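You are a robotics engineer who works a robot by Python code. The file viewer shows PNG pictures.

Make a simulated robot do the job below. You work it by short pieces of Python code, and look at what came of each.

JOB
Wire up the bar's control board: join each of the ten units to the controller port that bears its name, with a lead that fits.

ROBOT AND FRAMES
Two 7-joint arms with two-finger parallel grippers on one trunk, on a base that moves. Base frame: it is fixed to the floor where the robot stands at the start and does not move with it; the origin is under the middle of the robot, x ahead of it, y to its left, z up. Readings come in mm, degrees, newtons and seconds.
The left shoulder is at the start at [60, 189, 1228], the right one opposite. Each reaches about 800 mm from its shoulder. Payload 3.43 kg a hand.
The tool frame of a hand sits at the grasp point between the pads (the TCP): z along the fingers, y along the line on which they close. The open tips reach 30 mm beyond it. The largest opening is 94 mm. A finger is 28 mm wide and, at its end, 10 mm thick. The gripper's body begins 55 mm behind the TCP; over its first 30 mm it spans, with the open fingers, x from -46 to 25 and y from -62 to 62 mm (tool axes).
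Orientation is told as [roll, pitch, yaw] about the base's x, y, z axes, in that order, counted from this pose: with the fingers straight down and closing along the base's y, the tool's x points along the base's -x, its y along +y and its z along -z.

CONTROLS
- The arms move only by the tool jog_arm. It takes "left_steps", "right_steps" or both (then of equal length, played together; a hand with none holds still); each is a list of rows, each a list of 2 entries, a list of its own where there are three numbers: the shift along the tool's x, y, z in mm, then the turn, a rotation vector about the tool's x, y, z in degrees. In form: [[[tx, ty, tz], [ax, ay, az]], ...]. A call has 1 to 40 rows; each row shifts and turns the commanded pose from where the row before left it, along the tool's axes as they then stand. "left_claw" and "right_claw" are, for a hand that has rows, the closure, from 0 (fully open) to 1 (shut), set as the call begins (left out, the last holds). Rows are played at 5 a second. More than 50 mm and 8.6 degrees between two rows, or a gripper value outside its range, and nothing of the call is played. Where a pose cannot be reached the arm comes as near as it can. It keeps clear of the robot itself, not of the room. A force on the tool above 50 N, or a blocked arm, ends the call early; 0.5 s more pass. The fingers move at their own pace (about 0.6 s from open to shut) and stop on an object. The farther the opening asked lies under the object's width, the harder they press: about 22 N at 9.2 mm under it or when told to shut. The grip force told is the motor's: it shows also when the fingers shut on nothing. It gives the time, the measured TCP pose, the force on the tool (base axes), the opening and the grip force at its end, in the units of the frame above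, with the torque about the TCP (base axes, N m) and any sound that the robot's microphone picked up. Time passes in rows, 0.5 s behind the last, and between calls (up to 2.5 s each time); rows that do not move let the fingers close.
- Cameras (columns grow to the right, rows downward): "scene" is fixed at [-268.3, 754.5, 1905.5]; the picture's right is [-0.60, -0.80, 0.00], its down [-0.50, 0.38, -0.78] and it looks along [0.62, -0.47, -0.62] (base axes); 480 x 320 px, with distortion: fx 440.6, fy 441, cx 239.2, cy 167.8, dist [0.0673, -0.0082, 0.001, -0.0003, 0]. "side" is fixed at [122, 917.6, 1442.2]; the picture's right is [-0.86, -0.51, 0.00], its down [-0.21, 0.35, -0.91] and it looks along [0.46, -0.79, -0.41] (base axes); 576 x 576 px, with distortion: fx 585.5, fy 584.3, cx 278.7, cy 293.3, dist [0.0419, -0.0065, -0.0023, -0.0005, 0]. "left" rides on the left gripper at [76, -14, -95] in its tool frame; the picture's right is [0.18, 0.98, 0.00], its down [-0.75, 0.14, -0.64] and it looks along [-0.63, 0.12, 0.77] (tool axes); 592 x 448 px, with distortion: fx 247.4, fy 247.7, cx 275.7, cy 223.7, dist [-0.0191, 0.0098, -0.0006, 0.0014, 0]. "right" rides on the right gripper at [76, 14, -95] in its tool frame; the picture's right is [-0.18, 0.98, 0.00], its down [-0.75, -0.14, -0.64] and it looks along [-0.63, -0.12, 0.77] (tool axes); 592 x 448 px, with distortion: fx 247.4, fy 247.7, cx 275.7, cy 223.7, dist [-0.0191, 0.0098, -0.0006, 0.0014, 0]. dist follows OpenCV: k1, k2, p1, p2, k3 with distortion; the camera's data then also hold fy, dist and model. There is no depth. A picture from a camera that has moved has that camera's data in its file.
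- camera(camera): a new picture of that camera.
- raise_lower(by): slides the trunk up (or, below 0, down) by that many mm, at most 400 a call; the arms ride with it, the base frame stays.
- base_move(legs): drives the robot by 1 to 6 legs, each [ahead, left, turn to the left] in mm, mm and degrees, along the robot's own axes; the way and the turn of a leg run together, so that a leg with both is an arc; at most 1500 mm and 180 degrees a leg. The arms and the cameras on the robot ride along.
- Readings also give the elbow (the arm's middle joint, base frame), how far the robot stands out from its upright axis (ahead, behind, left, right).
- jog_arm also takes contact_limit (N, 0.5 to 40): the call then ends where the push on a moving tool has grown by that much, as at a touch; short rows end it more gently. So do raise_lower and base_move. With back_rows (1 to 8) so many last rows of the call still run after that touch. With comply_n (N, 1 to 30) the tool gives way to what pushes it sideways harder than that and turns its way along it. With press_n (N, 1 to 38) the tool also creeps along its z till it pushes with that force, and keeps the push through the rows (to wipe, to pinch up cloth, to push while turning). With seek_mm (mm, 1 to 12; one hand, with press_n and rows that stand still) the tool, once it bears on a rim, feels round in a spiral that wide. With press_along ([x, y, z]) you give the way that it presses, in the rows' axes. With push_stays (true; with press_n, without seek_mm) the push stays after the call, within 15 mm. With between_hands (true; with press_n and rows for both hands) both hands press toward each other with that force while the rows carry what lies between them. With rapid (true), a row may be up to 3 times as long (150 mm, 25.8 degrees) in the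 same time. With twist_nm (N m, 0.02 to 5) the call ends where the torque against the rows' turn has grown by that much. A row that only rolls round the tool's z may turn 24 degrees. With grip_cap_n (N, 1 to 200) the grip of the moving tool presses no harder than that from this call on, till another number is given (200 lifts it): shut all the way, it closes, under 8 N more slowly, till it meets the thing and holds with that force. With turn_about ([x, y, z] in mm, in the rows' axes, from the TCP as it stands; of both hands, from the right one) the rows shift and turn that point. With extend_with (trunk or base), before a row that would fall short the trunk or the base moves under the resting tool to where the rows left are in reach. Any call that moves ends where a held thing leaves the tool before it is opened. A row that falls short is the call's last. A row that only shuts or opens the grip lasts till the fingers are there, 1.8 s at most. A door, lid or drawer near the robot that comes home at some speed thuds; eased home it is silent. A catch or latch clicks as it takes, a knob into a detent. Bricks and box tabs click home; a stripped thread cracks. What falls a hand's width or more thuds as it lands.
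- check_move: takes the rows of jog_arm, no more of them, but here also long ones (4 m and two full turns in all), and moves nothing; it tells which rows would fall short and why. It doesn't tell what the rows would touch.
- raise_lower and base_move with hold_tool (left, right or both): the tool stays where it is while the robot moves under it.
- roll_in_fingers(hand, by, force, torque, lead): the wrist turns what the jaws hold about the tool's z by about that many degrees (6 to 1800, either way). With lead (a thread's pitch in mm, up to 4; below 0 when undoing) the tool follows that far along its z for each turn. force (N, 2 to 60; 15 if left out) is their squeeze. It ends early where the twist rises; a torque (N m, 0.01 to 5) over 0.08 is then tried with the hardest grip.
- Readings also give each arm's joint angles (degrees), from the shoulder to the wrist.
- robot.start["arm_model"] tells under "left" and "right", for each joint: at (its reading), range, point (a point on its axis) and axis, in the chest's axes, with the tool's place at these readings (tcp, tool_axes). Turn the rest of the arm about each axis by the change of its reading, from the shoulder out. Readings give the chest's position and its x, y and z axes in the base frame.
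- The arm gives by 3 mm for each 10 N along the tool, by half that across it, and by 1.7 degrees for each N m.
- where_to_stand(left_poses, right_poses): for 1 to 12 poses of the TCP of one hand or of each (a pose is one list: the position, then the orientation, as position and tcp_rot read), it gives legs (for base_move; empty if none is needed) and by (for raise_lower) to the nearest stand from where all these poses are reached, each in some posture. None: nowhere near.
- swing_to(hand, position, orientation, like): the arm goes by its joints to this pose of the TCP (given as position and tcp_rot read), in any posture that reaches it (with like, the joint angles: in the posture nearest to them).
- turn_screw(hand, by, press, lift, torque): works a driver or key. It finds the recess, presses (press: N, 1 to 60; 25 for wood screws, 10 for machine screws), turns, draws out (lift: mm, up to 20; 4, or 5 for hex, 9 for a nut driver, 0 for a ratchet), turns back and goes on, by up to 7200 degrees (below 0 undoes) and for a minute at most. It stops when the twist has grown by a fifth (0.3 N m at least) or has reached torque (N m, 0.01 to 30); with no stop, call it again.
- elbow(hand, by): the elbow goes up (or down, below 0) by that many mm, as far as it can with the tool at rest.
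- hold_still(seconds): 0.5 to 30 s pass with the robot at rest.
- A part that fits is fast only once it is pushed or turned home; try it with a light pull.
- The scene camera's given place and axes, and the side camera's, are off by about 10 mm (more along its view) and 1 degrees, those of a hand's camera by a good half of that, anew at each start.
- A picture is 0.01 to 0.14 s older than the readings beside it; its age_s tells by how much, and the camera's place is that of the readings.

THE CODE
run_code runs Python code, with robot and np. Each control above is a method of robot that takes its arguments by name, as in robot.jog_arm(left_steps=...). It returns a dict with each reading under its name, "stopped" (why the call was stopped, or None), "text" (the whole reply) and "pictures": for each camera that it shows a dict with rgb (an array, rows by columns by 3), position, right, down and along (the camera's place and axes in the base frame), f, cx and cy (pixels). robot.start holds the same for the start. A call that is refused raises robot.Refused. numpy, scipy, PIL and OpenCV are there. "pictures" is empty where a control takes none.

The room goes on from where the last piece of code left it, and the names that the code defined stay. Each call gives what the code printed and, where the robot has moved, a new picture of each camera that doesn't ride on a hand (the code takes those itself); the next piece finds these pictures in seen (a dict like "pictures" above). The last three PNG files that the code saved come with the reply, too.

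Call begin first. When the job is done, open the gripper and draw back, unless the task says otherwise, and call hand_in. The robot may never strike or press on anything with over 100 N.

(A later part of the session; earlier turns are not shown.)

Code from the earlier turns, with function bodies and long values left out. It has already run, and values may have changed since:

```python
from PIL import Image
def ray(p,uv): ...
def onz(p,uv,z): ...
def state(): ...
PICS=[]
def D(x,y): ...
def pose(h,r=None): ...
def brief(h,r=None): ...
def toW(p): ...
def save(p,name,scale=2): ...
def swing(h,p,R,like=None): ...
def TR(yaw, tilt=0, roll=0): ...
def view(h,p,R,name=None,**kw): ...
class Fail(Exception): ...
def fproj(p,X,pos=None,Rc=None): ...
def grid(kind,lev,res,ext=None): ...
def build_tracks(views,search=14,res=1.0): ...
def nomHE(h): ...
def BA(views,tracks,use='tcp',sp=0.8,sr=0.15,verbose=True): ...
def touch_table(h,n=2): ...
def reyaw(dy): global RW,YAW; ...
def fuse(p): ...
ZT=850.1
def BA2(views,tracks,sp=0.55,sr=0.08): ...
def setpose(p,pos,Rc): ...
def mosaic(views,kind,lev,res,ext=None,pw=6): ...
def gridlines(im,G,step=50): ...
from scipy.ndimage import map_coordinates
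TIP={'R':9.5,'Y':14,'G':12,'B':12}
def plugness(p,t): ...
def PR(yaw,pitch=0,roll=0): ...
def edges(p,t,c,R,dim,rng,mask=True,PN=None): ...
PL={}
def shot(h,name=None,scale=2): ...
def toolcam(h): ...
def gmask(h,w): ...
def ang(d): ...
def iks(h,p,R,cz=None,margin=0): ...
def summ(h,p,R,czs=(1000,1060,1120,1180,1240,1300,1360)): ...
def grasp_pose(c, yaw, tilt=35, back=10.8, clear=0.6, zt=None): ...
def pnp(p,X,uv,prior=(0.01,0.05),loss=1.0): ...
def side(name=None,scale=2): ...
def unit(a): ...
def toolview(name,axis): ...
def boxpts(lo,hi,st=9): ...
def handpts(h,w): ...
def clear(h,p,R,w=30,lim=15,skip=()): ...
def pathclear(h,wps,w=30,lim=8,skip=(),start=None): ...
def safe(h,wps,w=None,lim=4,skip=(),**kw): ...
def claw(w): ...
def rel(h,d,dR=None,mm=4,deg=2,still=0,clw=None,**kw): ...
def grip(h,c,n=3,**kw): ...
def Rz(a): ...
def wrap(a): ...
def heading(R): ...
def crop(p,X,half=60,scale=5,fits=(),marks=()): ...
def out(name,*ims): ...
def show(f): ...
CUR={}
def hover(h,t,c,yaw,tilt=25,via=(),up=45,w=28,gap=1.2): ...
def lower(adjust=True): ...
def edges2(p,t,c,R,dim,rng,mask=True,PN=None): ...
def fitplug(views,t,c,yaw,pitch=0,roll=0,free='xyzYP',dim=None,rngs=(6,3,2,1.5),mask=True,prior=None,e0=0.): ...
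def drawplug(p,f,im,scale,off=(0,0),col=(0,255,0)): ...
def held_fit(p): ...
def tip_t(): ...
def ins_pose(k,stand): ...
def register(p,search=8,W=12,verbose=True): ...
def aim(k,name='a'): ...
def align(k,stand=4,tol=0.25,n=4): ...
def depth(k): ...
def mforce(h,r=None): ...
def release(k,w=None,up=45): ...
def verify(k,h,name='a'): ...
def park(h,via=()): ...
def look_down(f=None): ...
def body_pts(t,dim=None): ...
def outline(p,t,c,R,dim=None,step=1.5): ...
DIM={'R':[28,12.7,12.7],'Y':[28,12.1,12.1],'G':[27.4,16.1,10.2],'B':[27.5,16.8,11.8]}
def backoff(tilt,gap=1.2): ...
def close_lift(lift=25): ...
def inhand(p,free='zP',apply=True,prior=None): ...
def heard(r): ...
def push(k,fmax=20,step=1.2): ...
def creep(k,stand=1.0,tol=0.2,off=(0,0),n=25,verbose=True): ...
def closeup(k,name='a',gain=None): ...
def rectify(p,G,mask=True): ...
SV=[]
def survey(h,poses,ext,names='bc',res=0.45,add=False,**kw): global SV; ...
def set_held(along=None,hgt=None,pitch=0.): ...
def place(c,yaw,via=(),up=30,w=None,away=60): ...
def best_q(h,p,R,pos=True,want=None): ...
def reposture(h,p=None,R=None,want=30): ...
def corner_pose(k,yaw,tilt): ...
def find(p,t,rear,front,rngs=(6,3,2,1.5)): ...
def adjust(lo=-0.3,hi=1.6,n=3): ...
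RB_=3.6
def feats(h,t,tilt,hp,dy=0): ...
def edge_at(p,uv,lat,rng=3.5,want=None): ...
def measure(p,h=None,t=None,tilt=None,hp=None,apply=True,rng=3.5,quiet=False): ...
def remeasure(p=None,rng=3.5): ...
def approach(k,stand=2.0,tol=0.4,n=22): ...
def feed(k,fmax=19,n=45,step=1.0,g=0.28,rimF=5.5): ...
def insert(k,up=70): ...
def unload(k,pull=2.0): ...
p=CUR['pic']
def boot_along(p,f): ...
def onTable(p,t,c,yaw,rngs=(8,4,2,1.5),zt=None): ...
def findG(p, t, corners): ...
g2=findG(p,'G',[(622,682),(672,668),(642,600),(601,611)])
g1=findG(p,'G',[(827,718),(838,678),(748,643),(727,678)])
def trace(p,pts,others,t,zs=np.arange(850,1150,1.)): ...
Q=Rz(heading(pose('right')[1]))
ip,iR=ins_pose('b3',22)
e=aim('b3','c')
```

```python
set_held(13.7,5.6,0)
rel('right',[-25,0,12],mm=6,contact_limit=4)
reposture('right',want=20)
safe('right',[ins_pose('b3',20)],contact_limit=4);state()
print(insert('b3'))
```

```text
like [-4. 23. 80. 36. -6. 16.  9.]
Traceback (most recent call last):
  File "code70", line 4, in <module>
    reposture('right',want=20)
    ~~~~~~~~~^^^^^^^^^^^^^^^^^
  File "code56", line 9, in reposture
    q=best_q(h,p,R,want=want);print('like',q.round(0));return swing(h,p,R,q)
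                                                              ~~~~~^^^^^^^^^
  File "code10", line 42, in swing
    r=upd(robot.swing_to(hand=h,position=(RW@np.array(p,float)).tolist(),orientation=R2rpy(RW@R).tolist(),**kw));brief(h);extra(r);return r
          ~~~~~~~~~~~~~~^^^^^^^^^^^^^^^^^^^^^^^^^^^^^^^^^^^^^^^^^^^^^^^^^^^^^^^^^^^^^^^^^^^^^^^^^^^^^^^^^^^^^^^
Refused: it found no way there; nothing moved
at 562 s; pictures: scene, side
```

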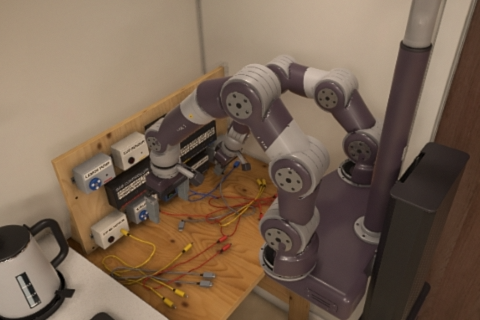

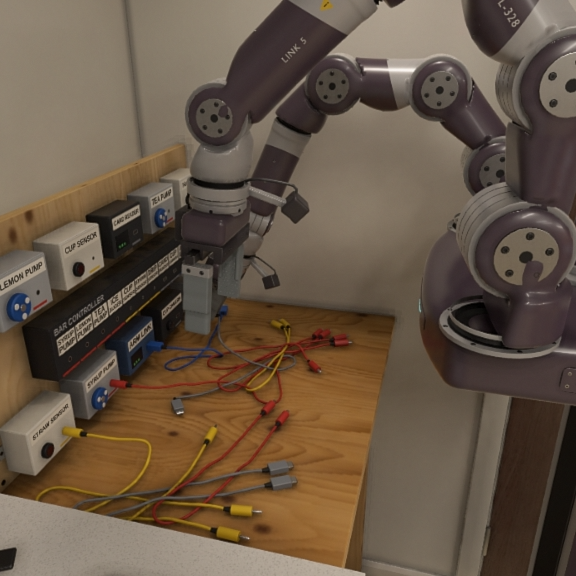

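```python
state();brief('right')
safe('right',[ins_pose('b3',20)],contact_limit=4);state()
print(insert('b3'))
```

```text
right t 562.7 p [ 774.8 -144.7  934.6] rpy [  0.2 -24.9  -0.3] F [-0.3  0.1  0.2] w 15.9 g 22.2 q [-4, 40, 36, 79, 77, -2, -73] cz 1227.9 
right t 564.8 p [ 801.3 -141.1  923.1] rpy [  0.2 -24.9  -0.3] F [ 0.8  0.1 -0.7] w 15.9 g 22.1 q [-4, 55, 14, 86, 79, -2, -75] cz 1227.9 
approach [[20.3, -0.7, 0.5], [9.9, -1.6, -2.1], [6.7, -1.2, 0.5], [4.8, -0.8, 0.6], [3.9, 0.5, -0.5], [2.3, 0.5, -0.7], [1.7, -0.5, -0.7], [2.1, 0.5, -0.8], [1.6, 0.9, 1.2], [1.0, -0.2, 1.1], [0.6, -0.0, -0.1]] rot err 0.7
[-1,-1,2][0.0,0.7,0.1] [-1,1,0][0.0,0.7,0.1] [-1,1,0][0.3,-0.1,0.1] [-2,1,0][0.7,-0.4,0.1] [-3,0,0][1.4,-0.4,0.1] [-4,0,0][1.7,-0.3,0.1] [-6,-1,1][2.0,-0.3,0.1] [-8,0,2][3.0,-0.2,0.1] [-8,0,0][3.1,-0.1,0.1] [-8,1,0][3.2,-0.2,0.1] [-9,0,0][3.6,-0.1,0.1] [-11,-2,1][4.2,-0.0,0.1] [-9,0,0][6.8,0.1,0.1]SNAP [-9,0,0][7.0,0.1,0.1] [-9,0,0][7.9,0.1,0.1] [-10,0,1][8.4,0.2,0.1] [-13,0,1][8.4,0.2,0.1] [-14,1,2][8.4,0.2,0.1] [-16,1,2][8.4,0.2,0.1]
['heard: snap']
snap
right t 591.2 p [ 830.4 -140.8  925. ] rpy [ -0.4 -24.1   0. ] F [-14.8  -0.2   1.5] w 15.9 g 22.1 q [-4, 72, -13, 91, 162, -6, -159] cz 1227.4 
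pull test [ 2.6 -1.  -3.9] depth [8.43 0.21 0.21] was [8.43 0.18 0.07] []
right t 598.5 p [ 827.3 -143.1  925.9] rpy [ -0.2 -25.3   0. ] F [-1.1 -1.1 -0.2] w 26.1 g 0.1 q [-4, 71, -12, 93, 151, -4, -148] cz 1228.6 
right t 603.0 p [ 791.8 -143.2  996. ] rpy [ -0.2 -25.3   0. ] F [0.2 0.3 0.1] w 26.1 g 0.0 q [-4, 56, -11, 107, 144, -3, -140] cz 1228.6 
register n 51 med 0.09 dtcp [-0.77  0.47 -0.14] drot [0.01 0.12 0.06]
seat gap 0.0
True
at 604 s; pictures: scene, side, c.png, a.png, b.png
```

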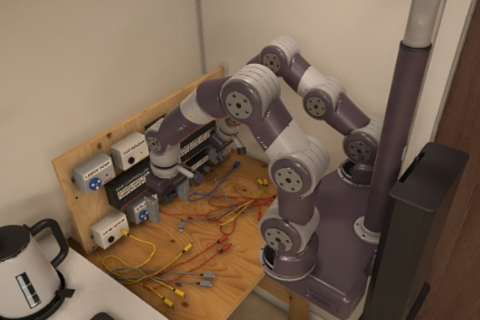

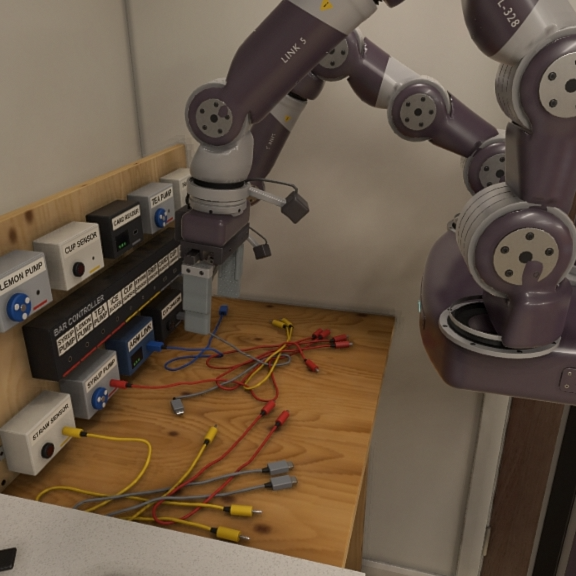

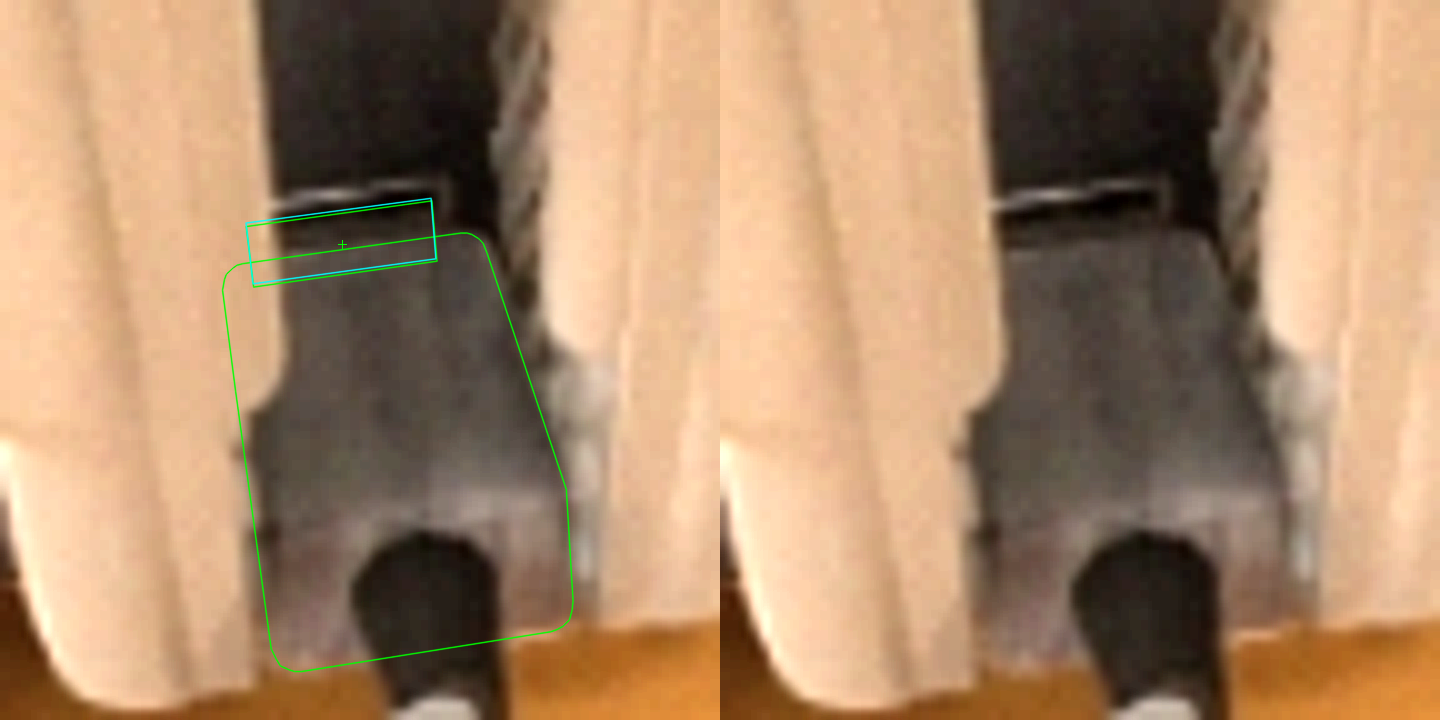

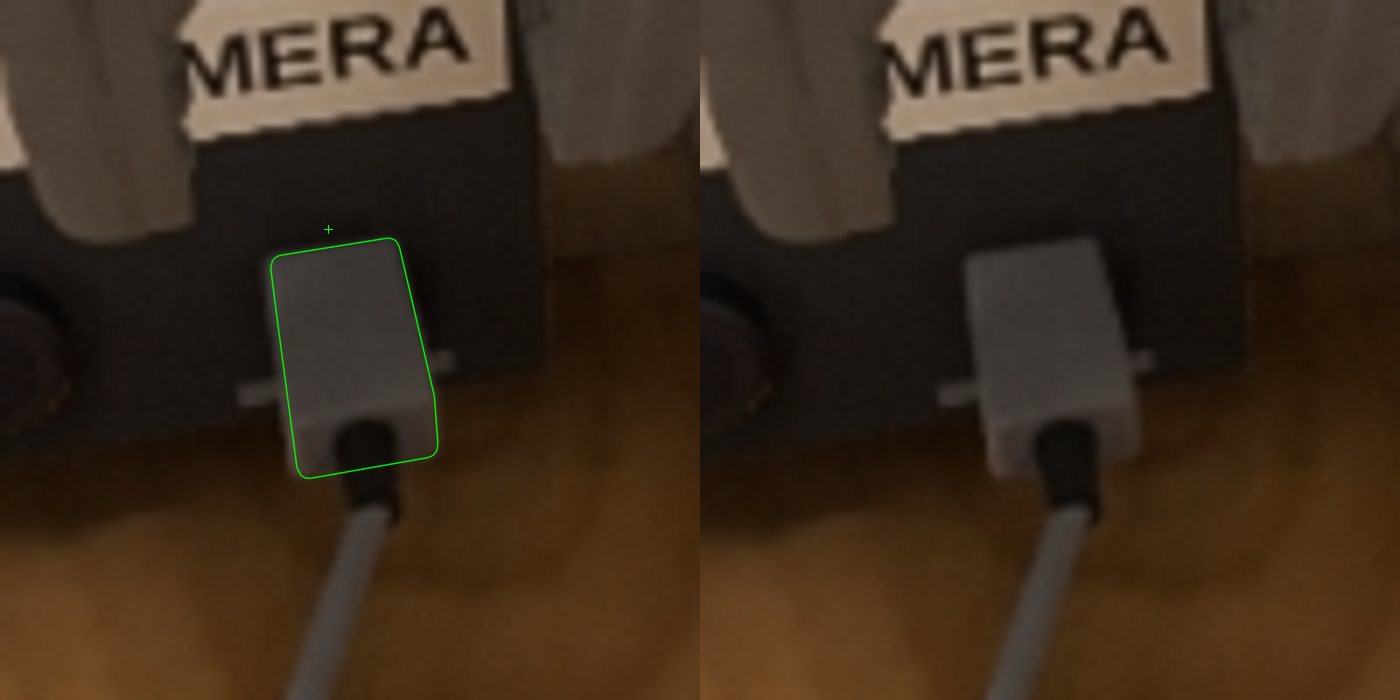

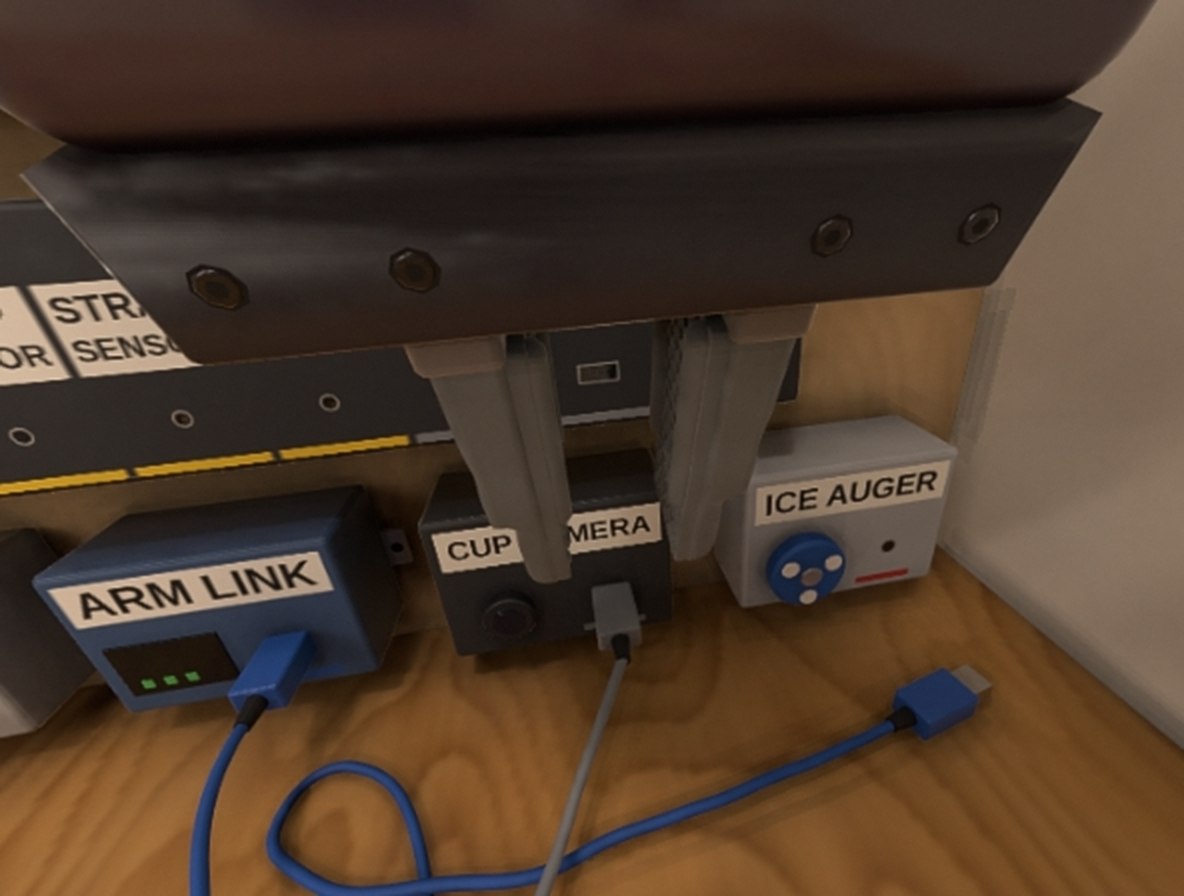

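```python
f=find(PICS[-1],'B',(908,712),(965,690));print(show(f))
safe('right',[([720,-160,1060],None)])
swing('right',[700,-190,1060],TR(-30,15),like=best_q('right',[700,-190,1060],TR(-30,15)))
gp,gR=grasp_pose(f['c'],f['yaw'],25,12.8);print(summ('right',gp,gR),summ('right',gp+[0,0,40],gR),clear('right',gp,gR,26))
BLf=f
```

```text
guess [ 806.6 -269.6  855.7] -82 c [ 806.3 -268.1  855.7] yaw -79.7 pitch 0.0 rms 0.54 n [(248, 0.91)]
c [ 806.3 -268.1  855.7] yaw -79.7 pitch 0.0 rms 0.54 n [(248, 0.91)]
right t 604.9 p [ 720.1 -160.8 1056.6] rpy [  0.  -24.9   0. ] F [-0.7 -0.7  0.1] w 26.1 g 0.1 q [-2, 34, 0, 121, 130, -1, -129] cz 1228.6 
right t 608.2 p [ 699.3 -189.4 1059.3] rpy [  0.2 -15.  -29.8] F [0.2 1.2 0.6] w 26.1 g 0.1 q [-1, 10, 39, 90, -16, 28, 44] cz 1207.5 
 | 1000: - | 1060: q6 51..51 q5 -32 q7 100 | 1120: q6 46..51 q5 -33 q7 102 | 1180: q6 42..51 q5 -34 q7 104 | 1240: q6 40..51 q5 -35 q7 105 | 1300: q6 40..51 q5 -36 q7 106 | 1360: q6 44..51 q5 -34 q7 103  | 1000: - | 1060: - | 1120: q6 48..51 q5 -33 q7 102 | 1180: q6 44..51 q5 -34 q7 103 | 1240: q6 41..51 q5 -35 q7 105 | 1300: q6 40..51 q5 -35 q7 105 | 1360: q6 41..51 q5 -35 q7 105 [(0.7, 'finger', 'table'), (7.4, 'housing', 'ub4'), (10.6, 'housing', 'discb4'), (10.9, 'finger', 'discb4'), (11.8, 'housing', 'ctrl')]
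at 608 s; pictures: scene, side
```

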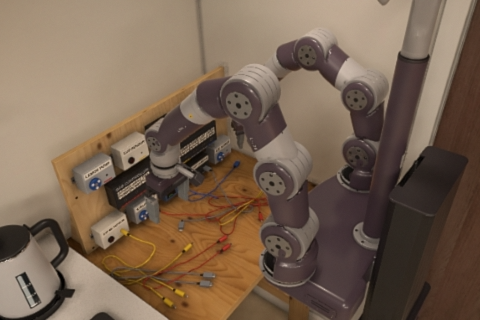

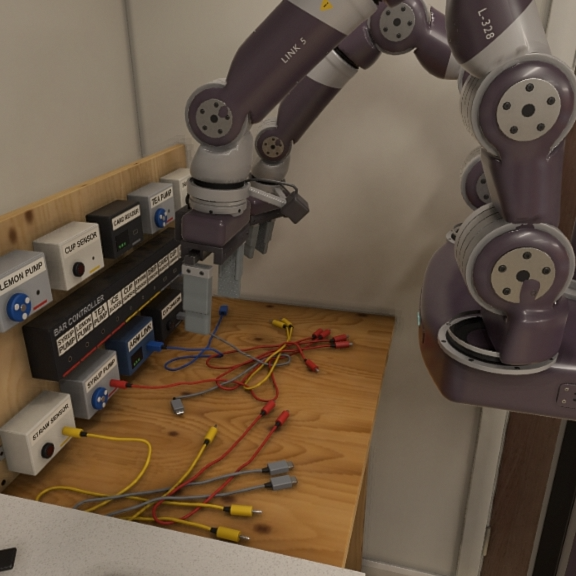

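```python
CUR['name']='BL1'
hover('right','B',BLf['c'],-79,25,via=[([775,-240,980],TR(-72,24))],w=26,up=40);e=lower();print(boot_along(CUR['pic'],CUR['f']));adjust()
close_lift(25);measure(CUR['ref'],apply=False)
ip,iR=ins_pose('c9',22)
safe('right',[([780,-245,960],TR(-65,25)),([770,-205,1015],TR(-15,25)),(ip,iR)],contact_limit=4)
state();e=aim('c9','c');save(CUR['pic'],'b');measure(CUR['pic'],apply=False)
```

```text
clear [(1.1, 'finger', 'table'), (7.7, 'housing', 'ub4'), (11.0, 'finger', 'discb4'), (11.2, 'housing', 'discb4'), (12.2, 'housing', 'ctrl')]
right t 610.8 p [ 806.  -257.6  926.2] rpy [ -0.2 -24.9 -79.5] F [0.1 0.2 0. ] w 26.1 g 0.1 q [0, 56, 33, 45, -34, 47, 104] cz 1214.6 
c [ 806.7 -268.5  855.7] yaw -76.0 pitch 0.0 rms 0.65 n [(249, 0.91)]
16 up c [ 806.6 -268.1  855.7] yaw -77.8 pitch 0.0 rms 0.63 n [(250, 0.87)]
right t 616.7 p [ 802.5 -256.1  882.7] rpy [  0.1 -25.2 -78.1] F [ 0.  -0.3  0.3] w 26.1 g 0.0 q [0, 62, 33, 42, -37, 43, 106] cz 1222.1 STOP: stopped in row 7 (right hand): the force on the tool changed by as much as was asked; the commanded pose now lies on the row's line, as far along as the tool got
corner z -1.0
c [ 807.3 -268.5  855.4] yaw -75.2 pitch 0.0 rms 0.55 n [(251, 0.88)]
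plug middle from corner: along 13.3 (want 12.8) side 0.9 up 6.3 yaw diff 2.7
(np.float64(-0.11183825410654666), np.float32(41.679085))
right t 618.7 p [ 803.5 -254.7  882.3] rpy [ -0.2 -25.  -77.9] F [0.4 0.3 0.1] w 16.0 g 21.9 q [0, 63, 33, 41, -37, 44, 106] cz 1222.1 
right t 621.4 p [ 803.7 -255.8  908.1] rpy [ -0.2 -25.  -77.9] F [-0.3  0.5  0.2] w 16.0 g 22.4 q [0, 59, 34, 44, -36, 45, 104] cz 1222.1 
measure: h 6.91 pitch -0.1 (was 6.30 0.0) contrast 68 31  tip dz 0.56
right t 628.1 p [ 796.3 -189.5 1022.4] rpy [ -0.1 -24.7  -0.1] F [-0.7  0.6 -0.1] w 16.0 g 22.2 q [2, 40, 13, 92, 5, 10, -6] cz 1222.1 
register n 75 med 0.08 dtcp [ 0.46 -0.27 -0.06] drot [ 0.01 -0.01  0.01]
socket - tip [22.07 -2.11  1.3 ] axis yaw -0.1 pitch -0.2
measure: h 6.81 pitch 0.0 (was 6.30 0.0) contrast 49 27  tip dz 0.53
at 629 s; pictures: scene, side, a.png, c.png, b.png
```

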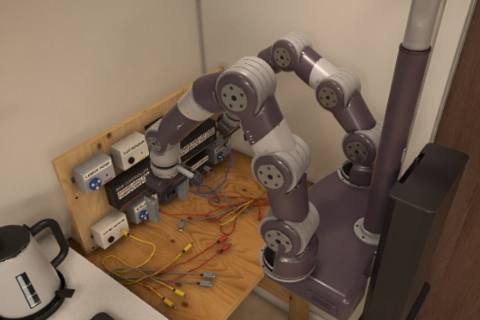

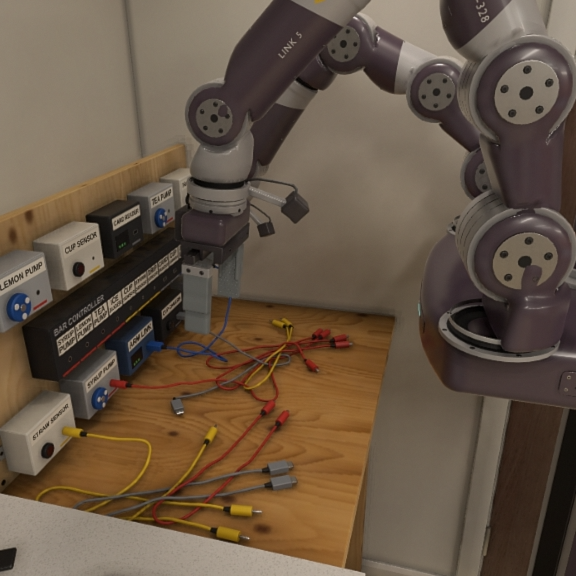

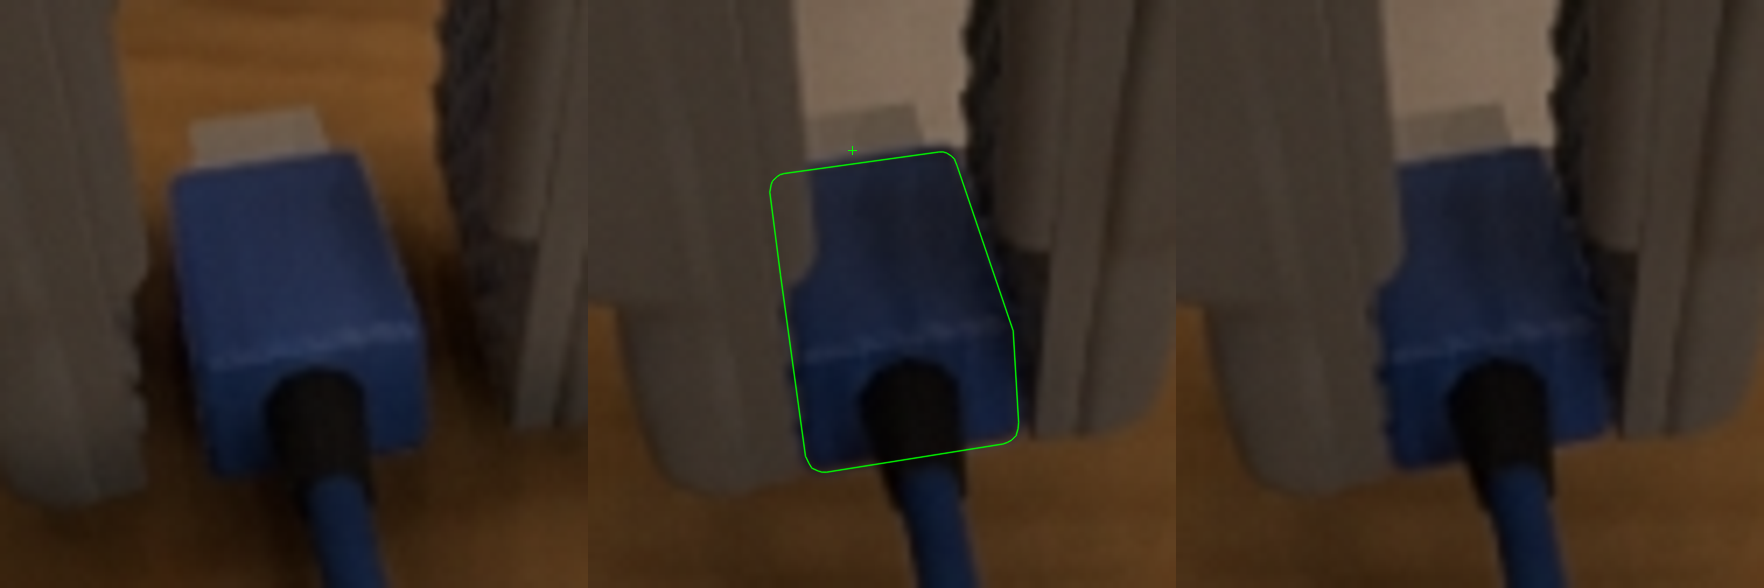

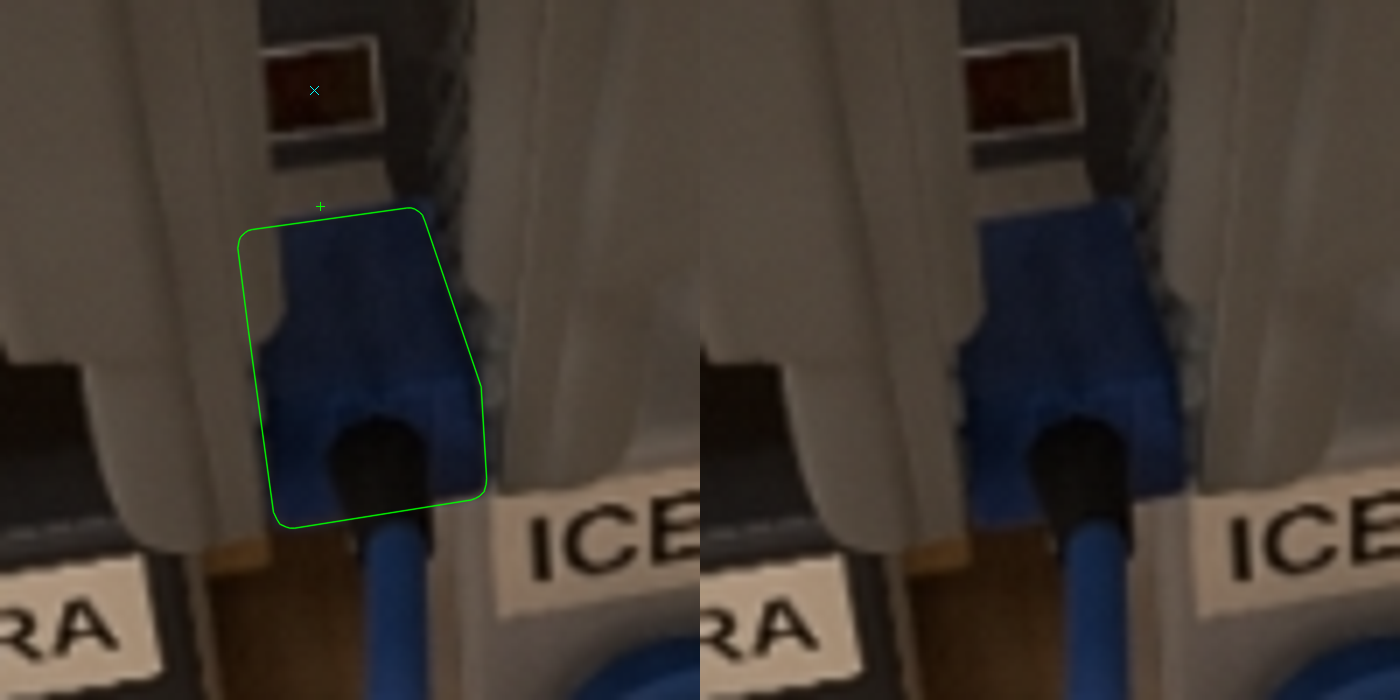

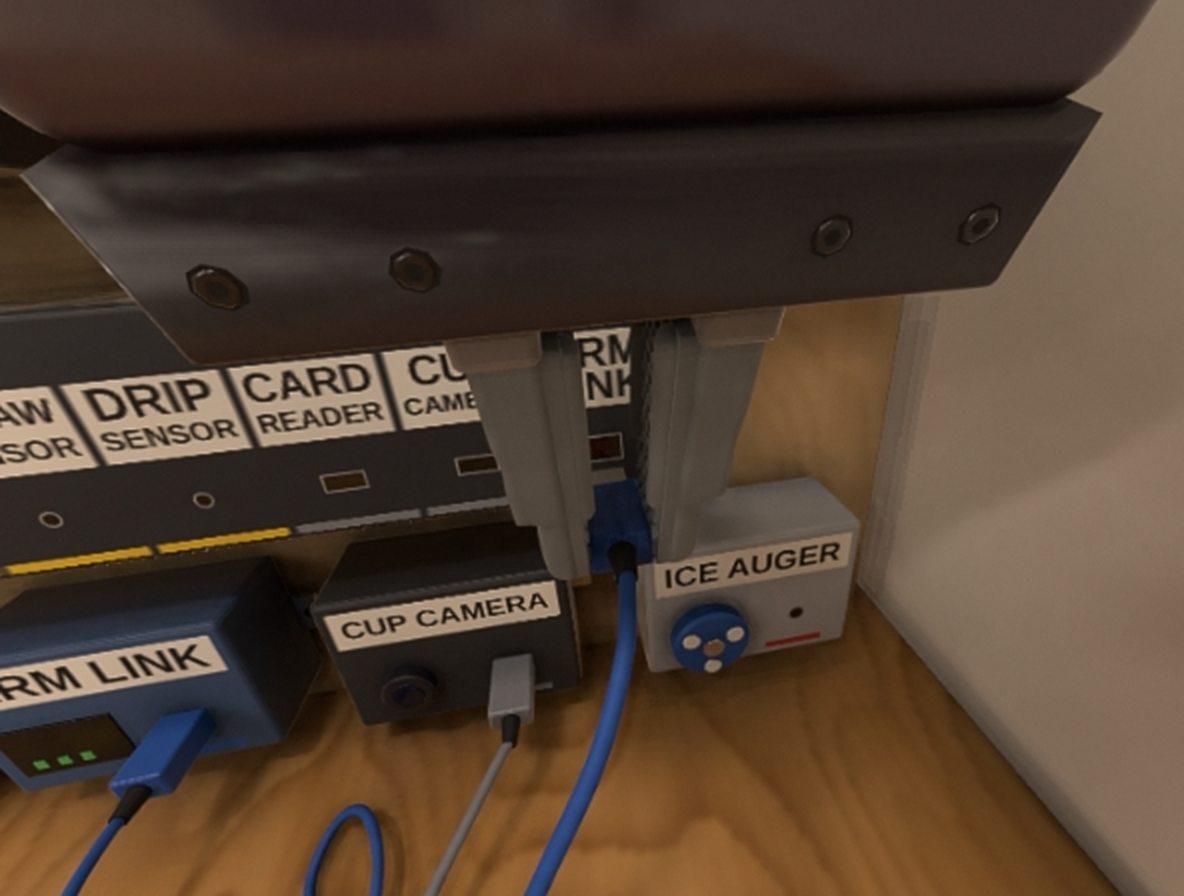

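```python
set_held(13.9,6.45,0.2)
print(insert('c9'))
```

```text
approach [[21.5, -2.1, 1.1], [10.0, 1.0, -0.1], [6.1, 0.4, -0.2], [5.4, -0.1, -0.1], [3.5, -0.0, 0.1], [2.5, -0.1, 0.2]] rot err 0.2
[0,0,0][-1.3,0.5,0.1] [0,0,0][-0.2,0.6,0.4] [0,0,0][-0.0,0.2,0.4] [-2,1,0][0.8,0.2,0.4] [-3,1,0][1.1,0.3,0.4] [-3,1,0][1.7,0.3,0.4] [-4,1,0][2.4,0.4,0.4] [-3,0,0][4.3,0.4,0.4] [-5,0,1][4.8,0.3,0.4] [-5,0,1][4.9,0.3,0.4] [-6,0,0][5.3,0.4,0.4] [-7,0,0][5.8,0.4,0.4] [-8,1,1][6.1,0.3,0.4] [-10,1,1][6.5,0.3,0.4] [-12,0,2][7.0,0.3,0.4] [-9,1,1][9.8,0.3,0.3]SNAP [-9,2,0][10.0,0.2,0.3] [-10,1,-1][11.0,0.2,0.3] [-12,0,0][11.0,0.2,0.3] [-14,-1,0][11.0,0.2,0.3] [-17,-1,2][11.1,0.2,0.3]
['heard: snap']
snap
right t 652.4 p [ 830.5 -191.2 1024.1] rpy [ -0.1 -23.9  -0.1] F [-17.4  -1.3   1.7] w 16.0 g 22.4 q [2, 47, 10, 83, 2, 17, -4] cz 1222.5 
pull test [ 3.3 -0.5 -3.4] depth [11.05  0.19  0.41] was [11.07  0.21  0.28] []
right t 658.8 p [ 830.3 -190.4 1024. ] rpy [ -0.1 -24.6  -0.2] F [-0.1 -0.2  0.3] w 25.9 g 0.1 q [2, 45, 10, 84, 3, 15, -5] cz 1223.5 
right t 663.3 p [ 790.8 -188.8 1094.3] rpy [ -0.1 -24.6  -0.2] F [-0.3 -0.6 -0.2] w 25.9 g 0.0 q [2, 31, 10, 95, 2, 18, -4] cz 1222.7 
register n 115 med 0.08 dtcp [ 0.26 -0.57 -0.4 ] drot [0.02 0.06 0.03]
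seat gap -0.3
True
at 664 s; pictures: scene, side, c.png, a.png, b.png
```

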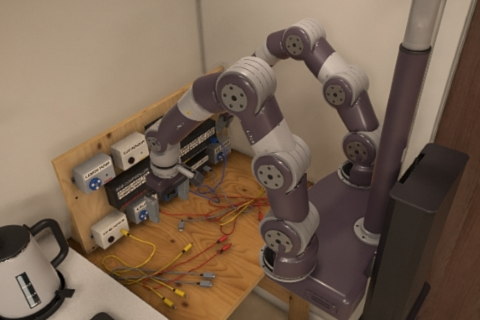

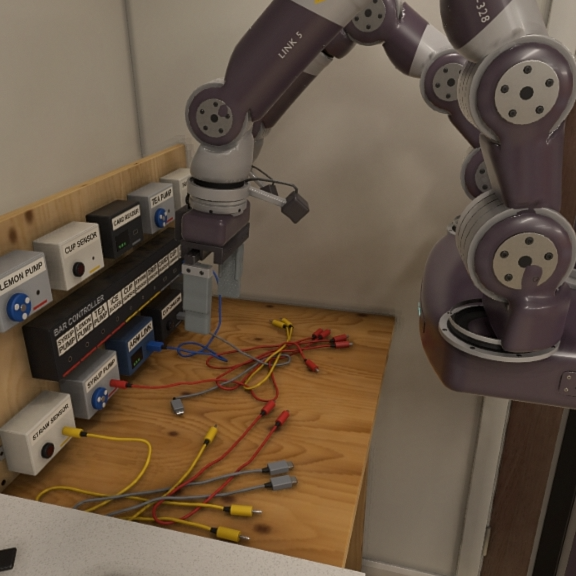

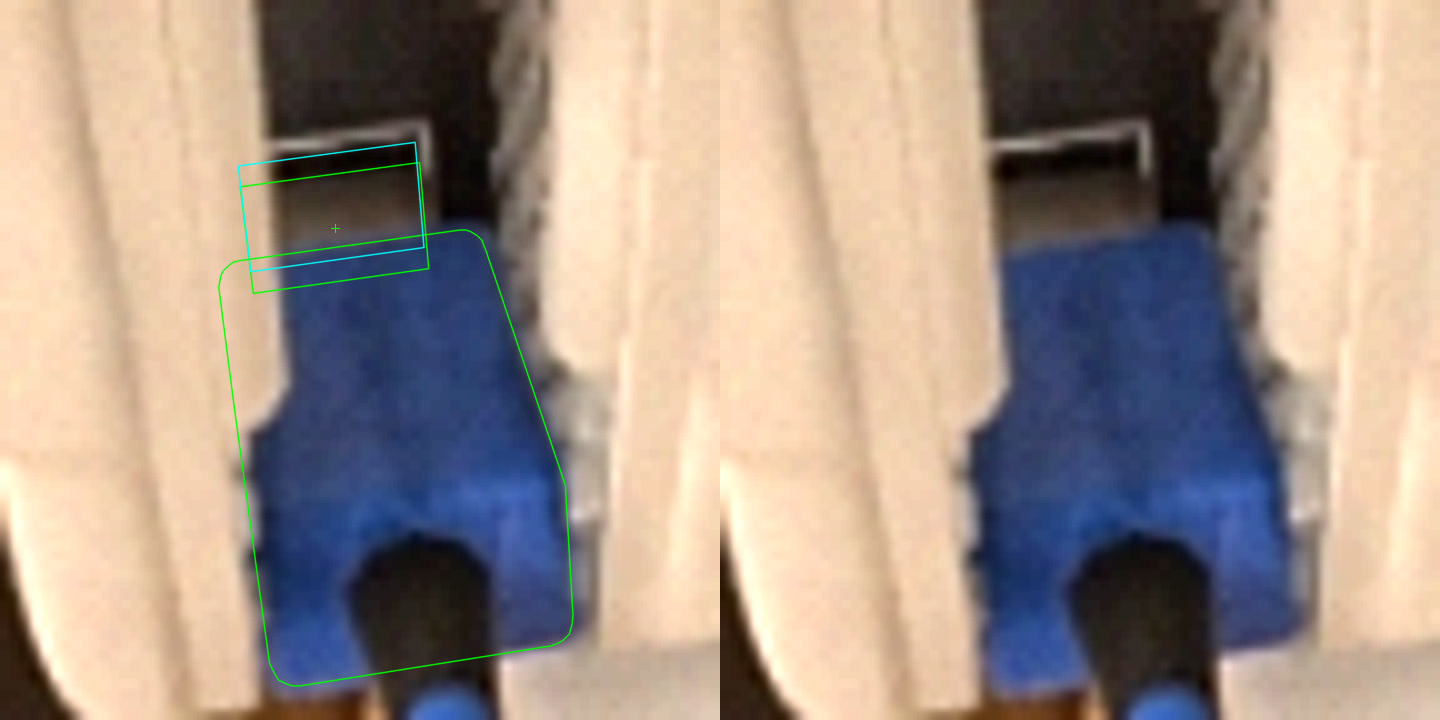

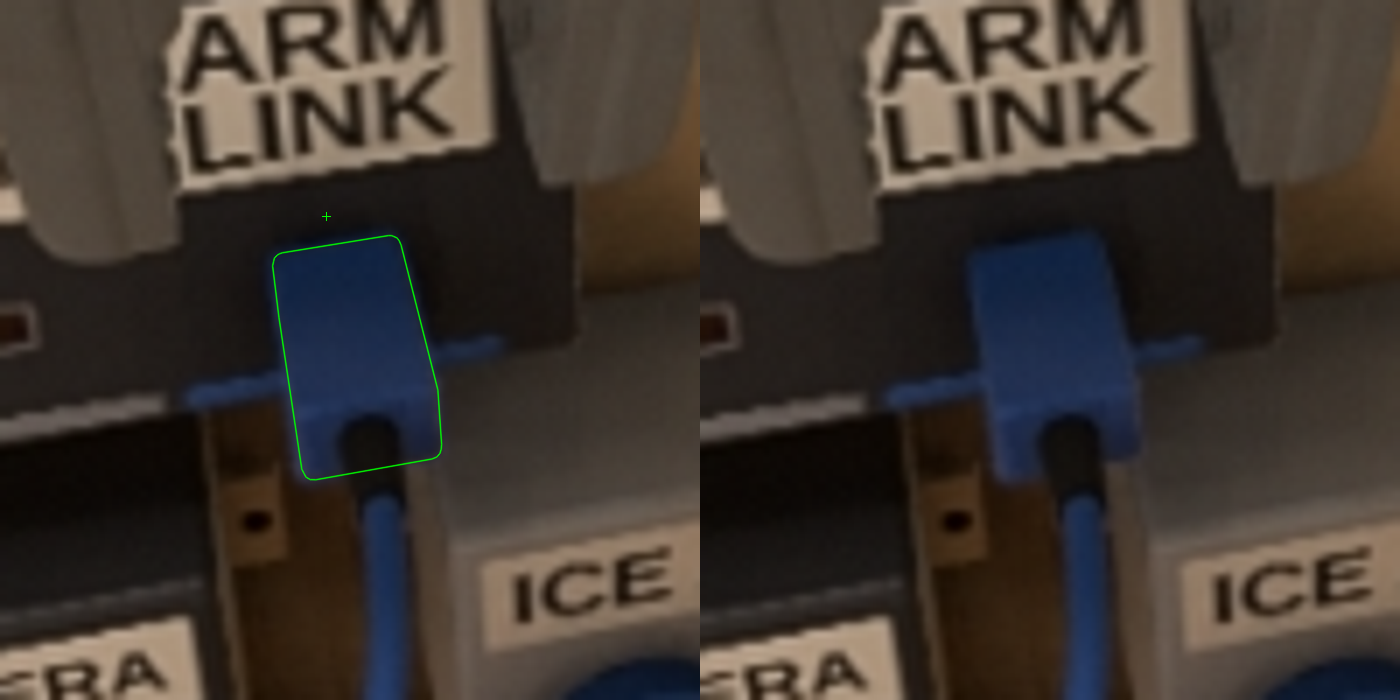

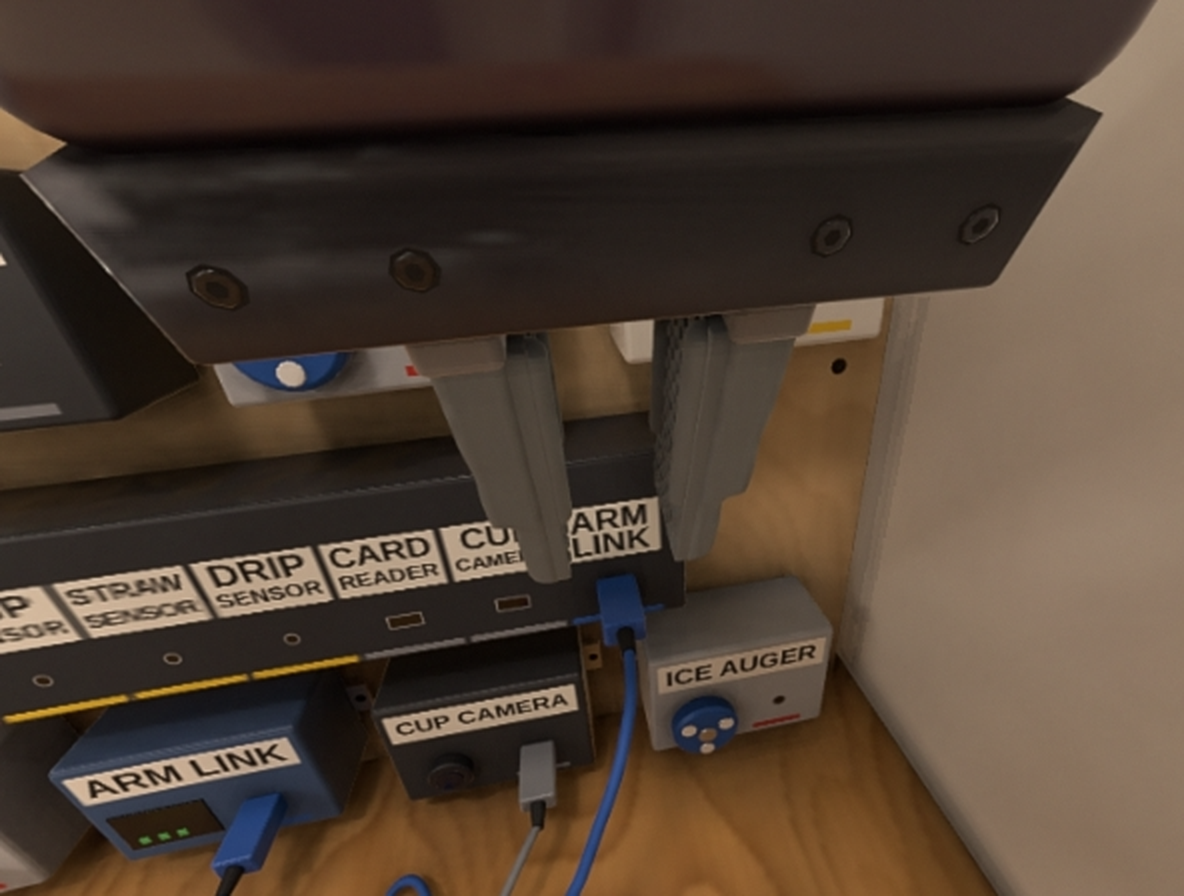

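```python
survey('right',[([700,-200,1060],TR(0,5)),([590,-200,1020],TR(0,0)),([580,-60,1000],TR(0,0)),([680,40,1020],TR(0,3))],(460,870,-350,200),names='xbxc')
im,G=mosaic(SV,'table',854,0.45,(460,870,-350,200),pw=14);Image.fromarray(gridlines(im,G)).save('a.png')
```

```text
[284, 285, 286, 287]
right t 671.5 p [ 677.7   41.2 1018.7] rpy [ 0.2 -3.1 -0.2] F [-0.3  0.1  0.5] w 94.0 g 0.1 q [-29, 40, 11, 91, -2, 35, 31] cz 1223.2
at 671 s; pictures: scene, side, x.png, c.png, a.png
```

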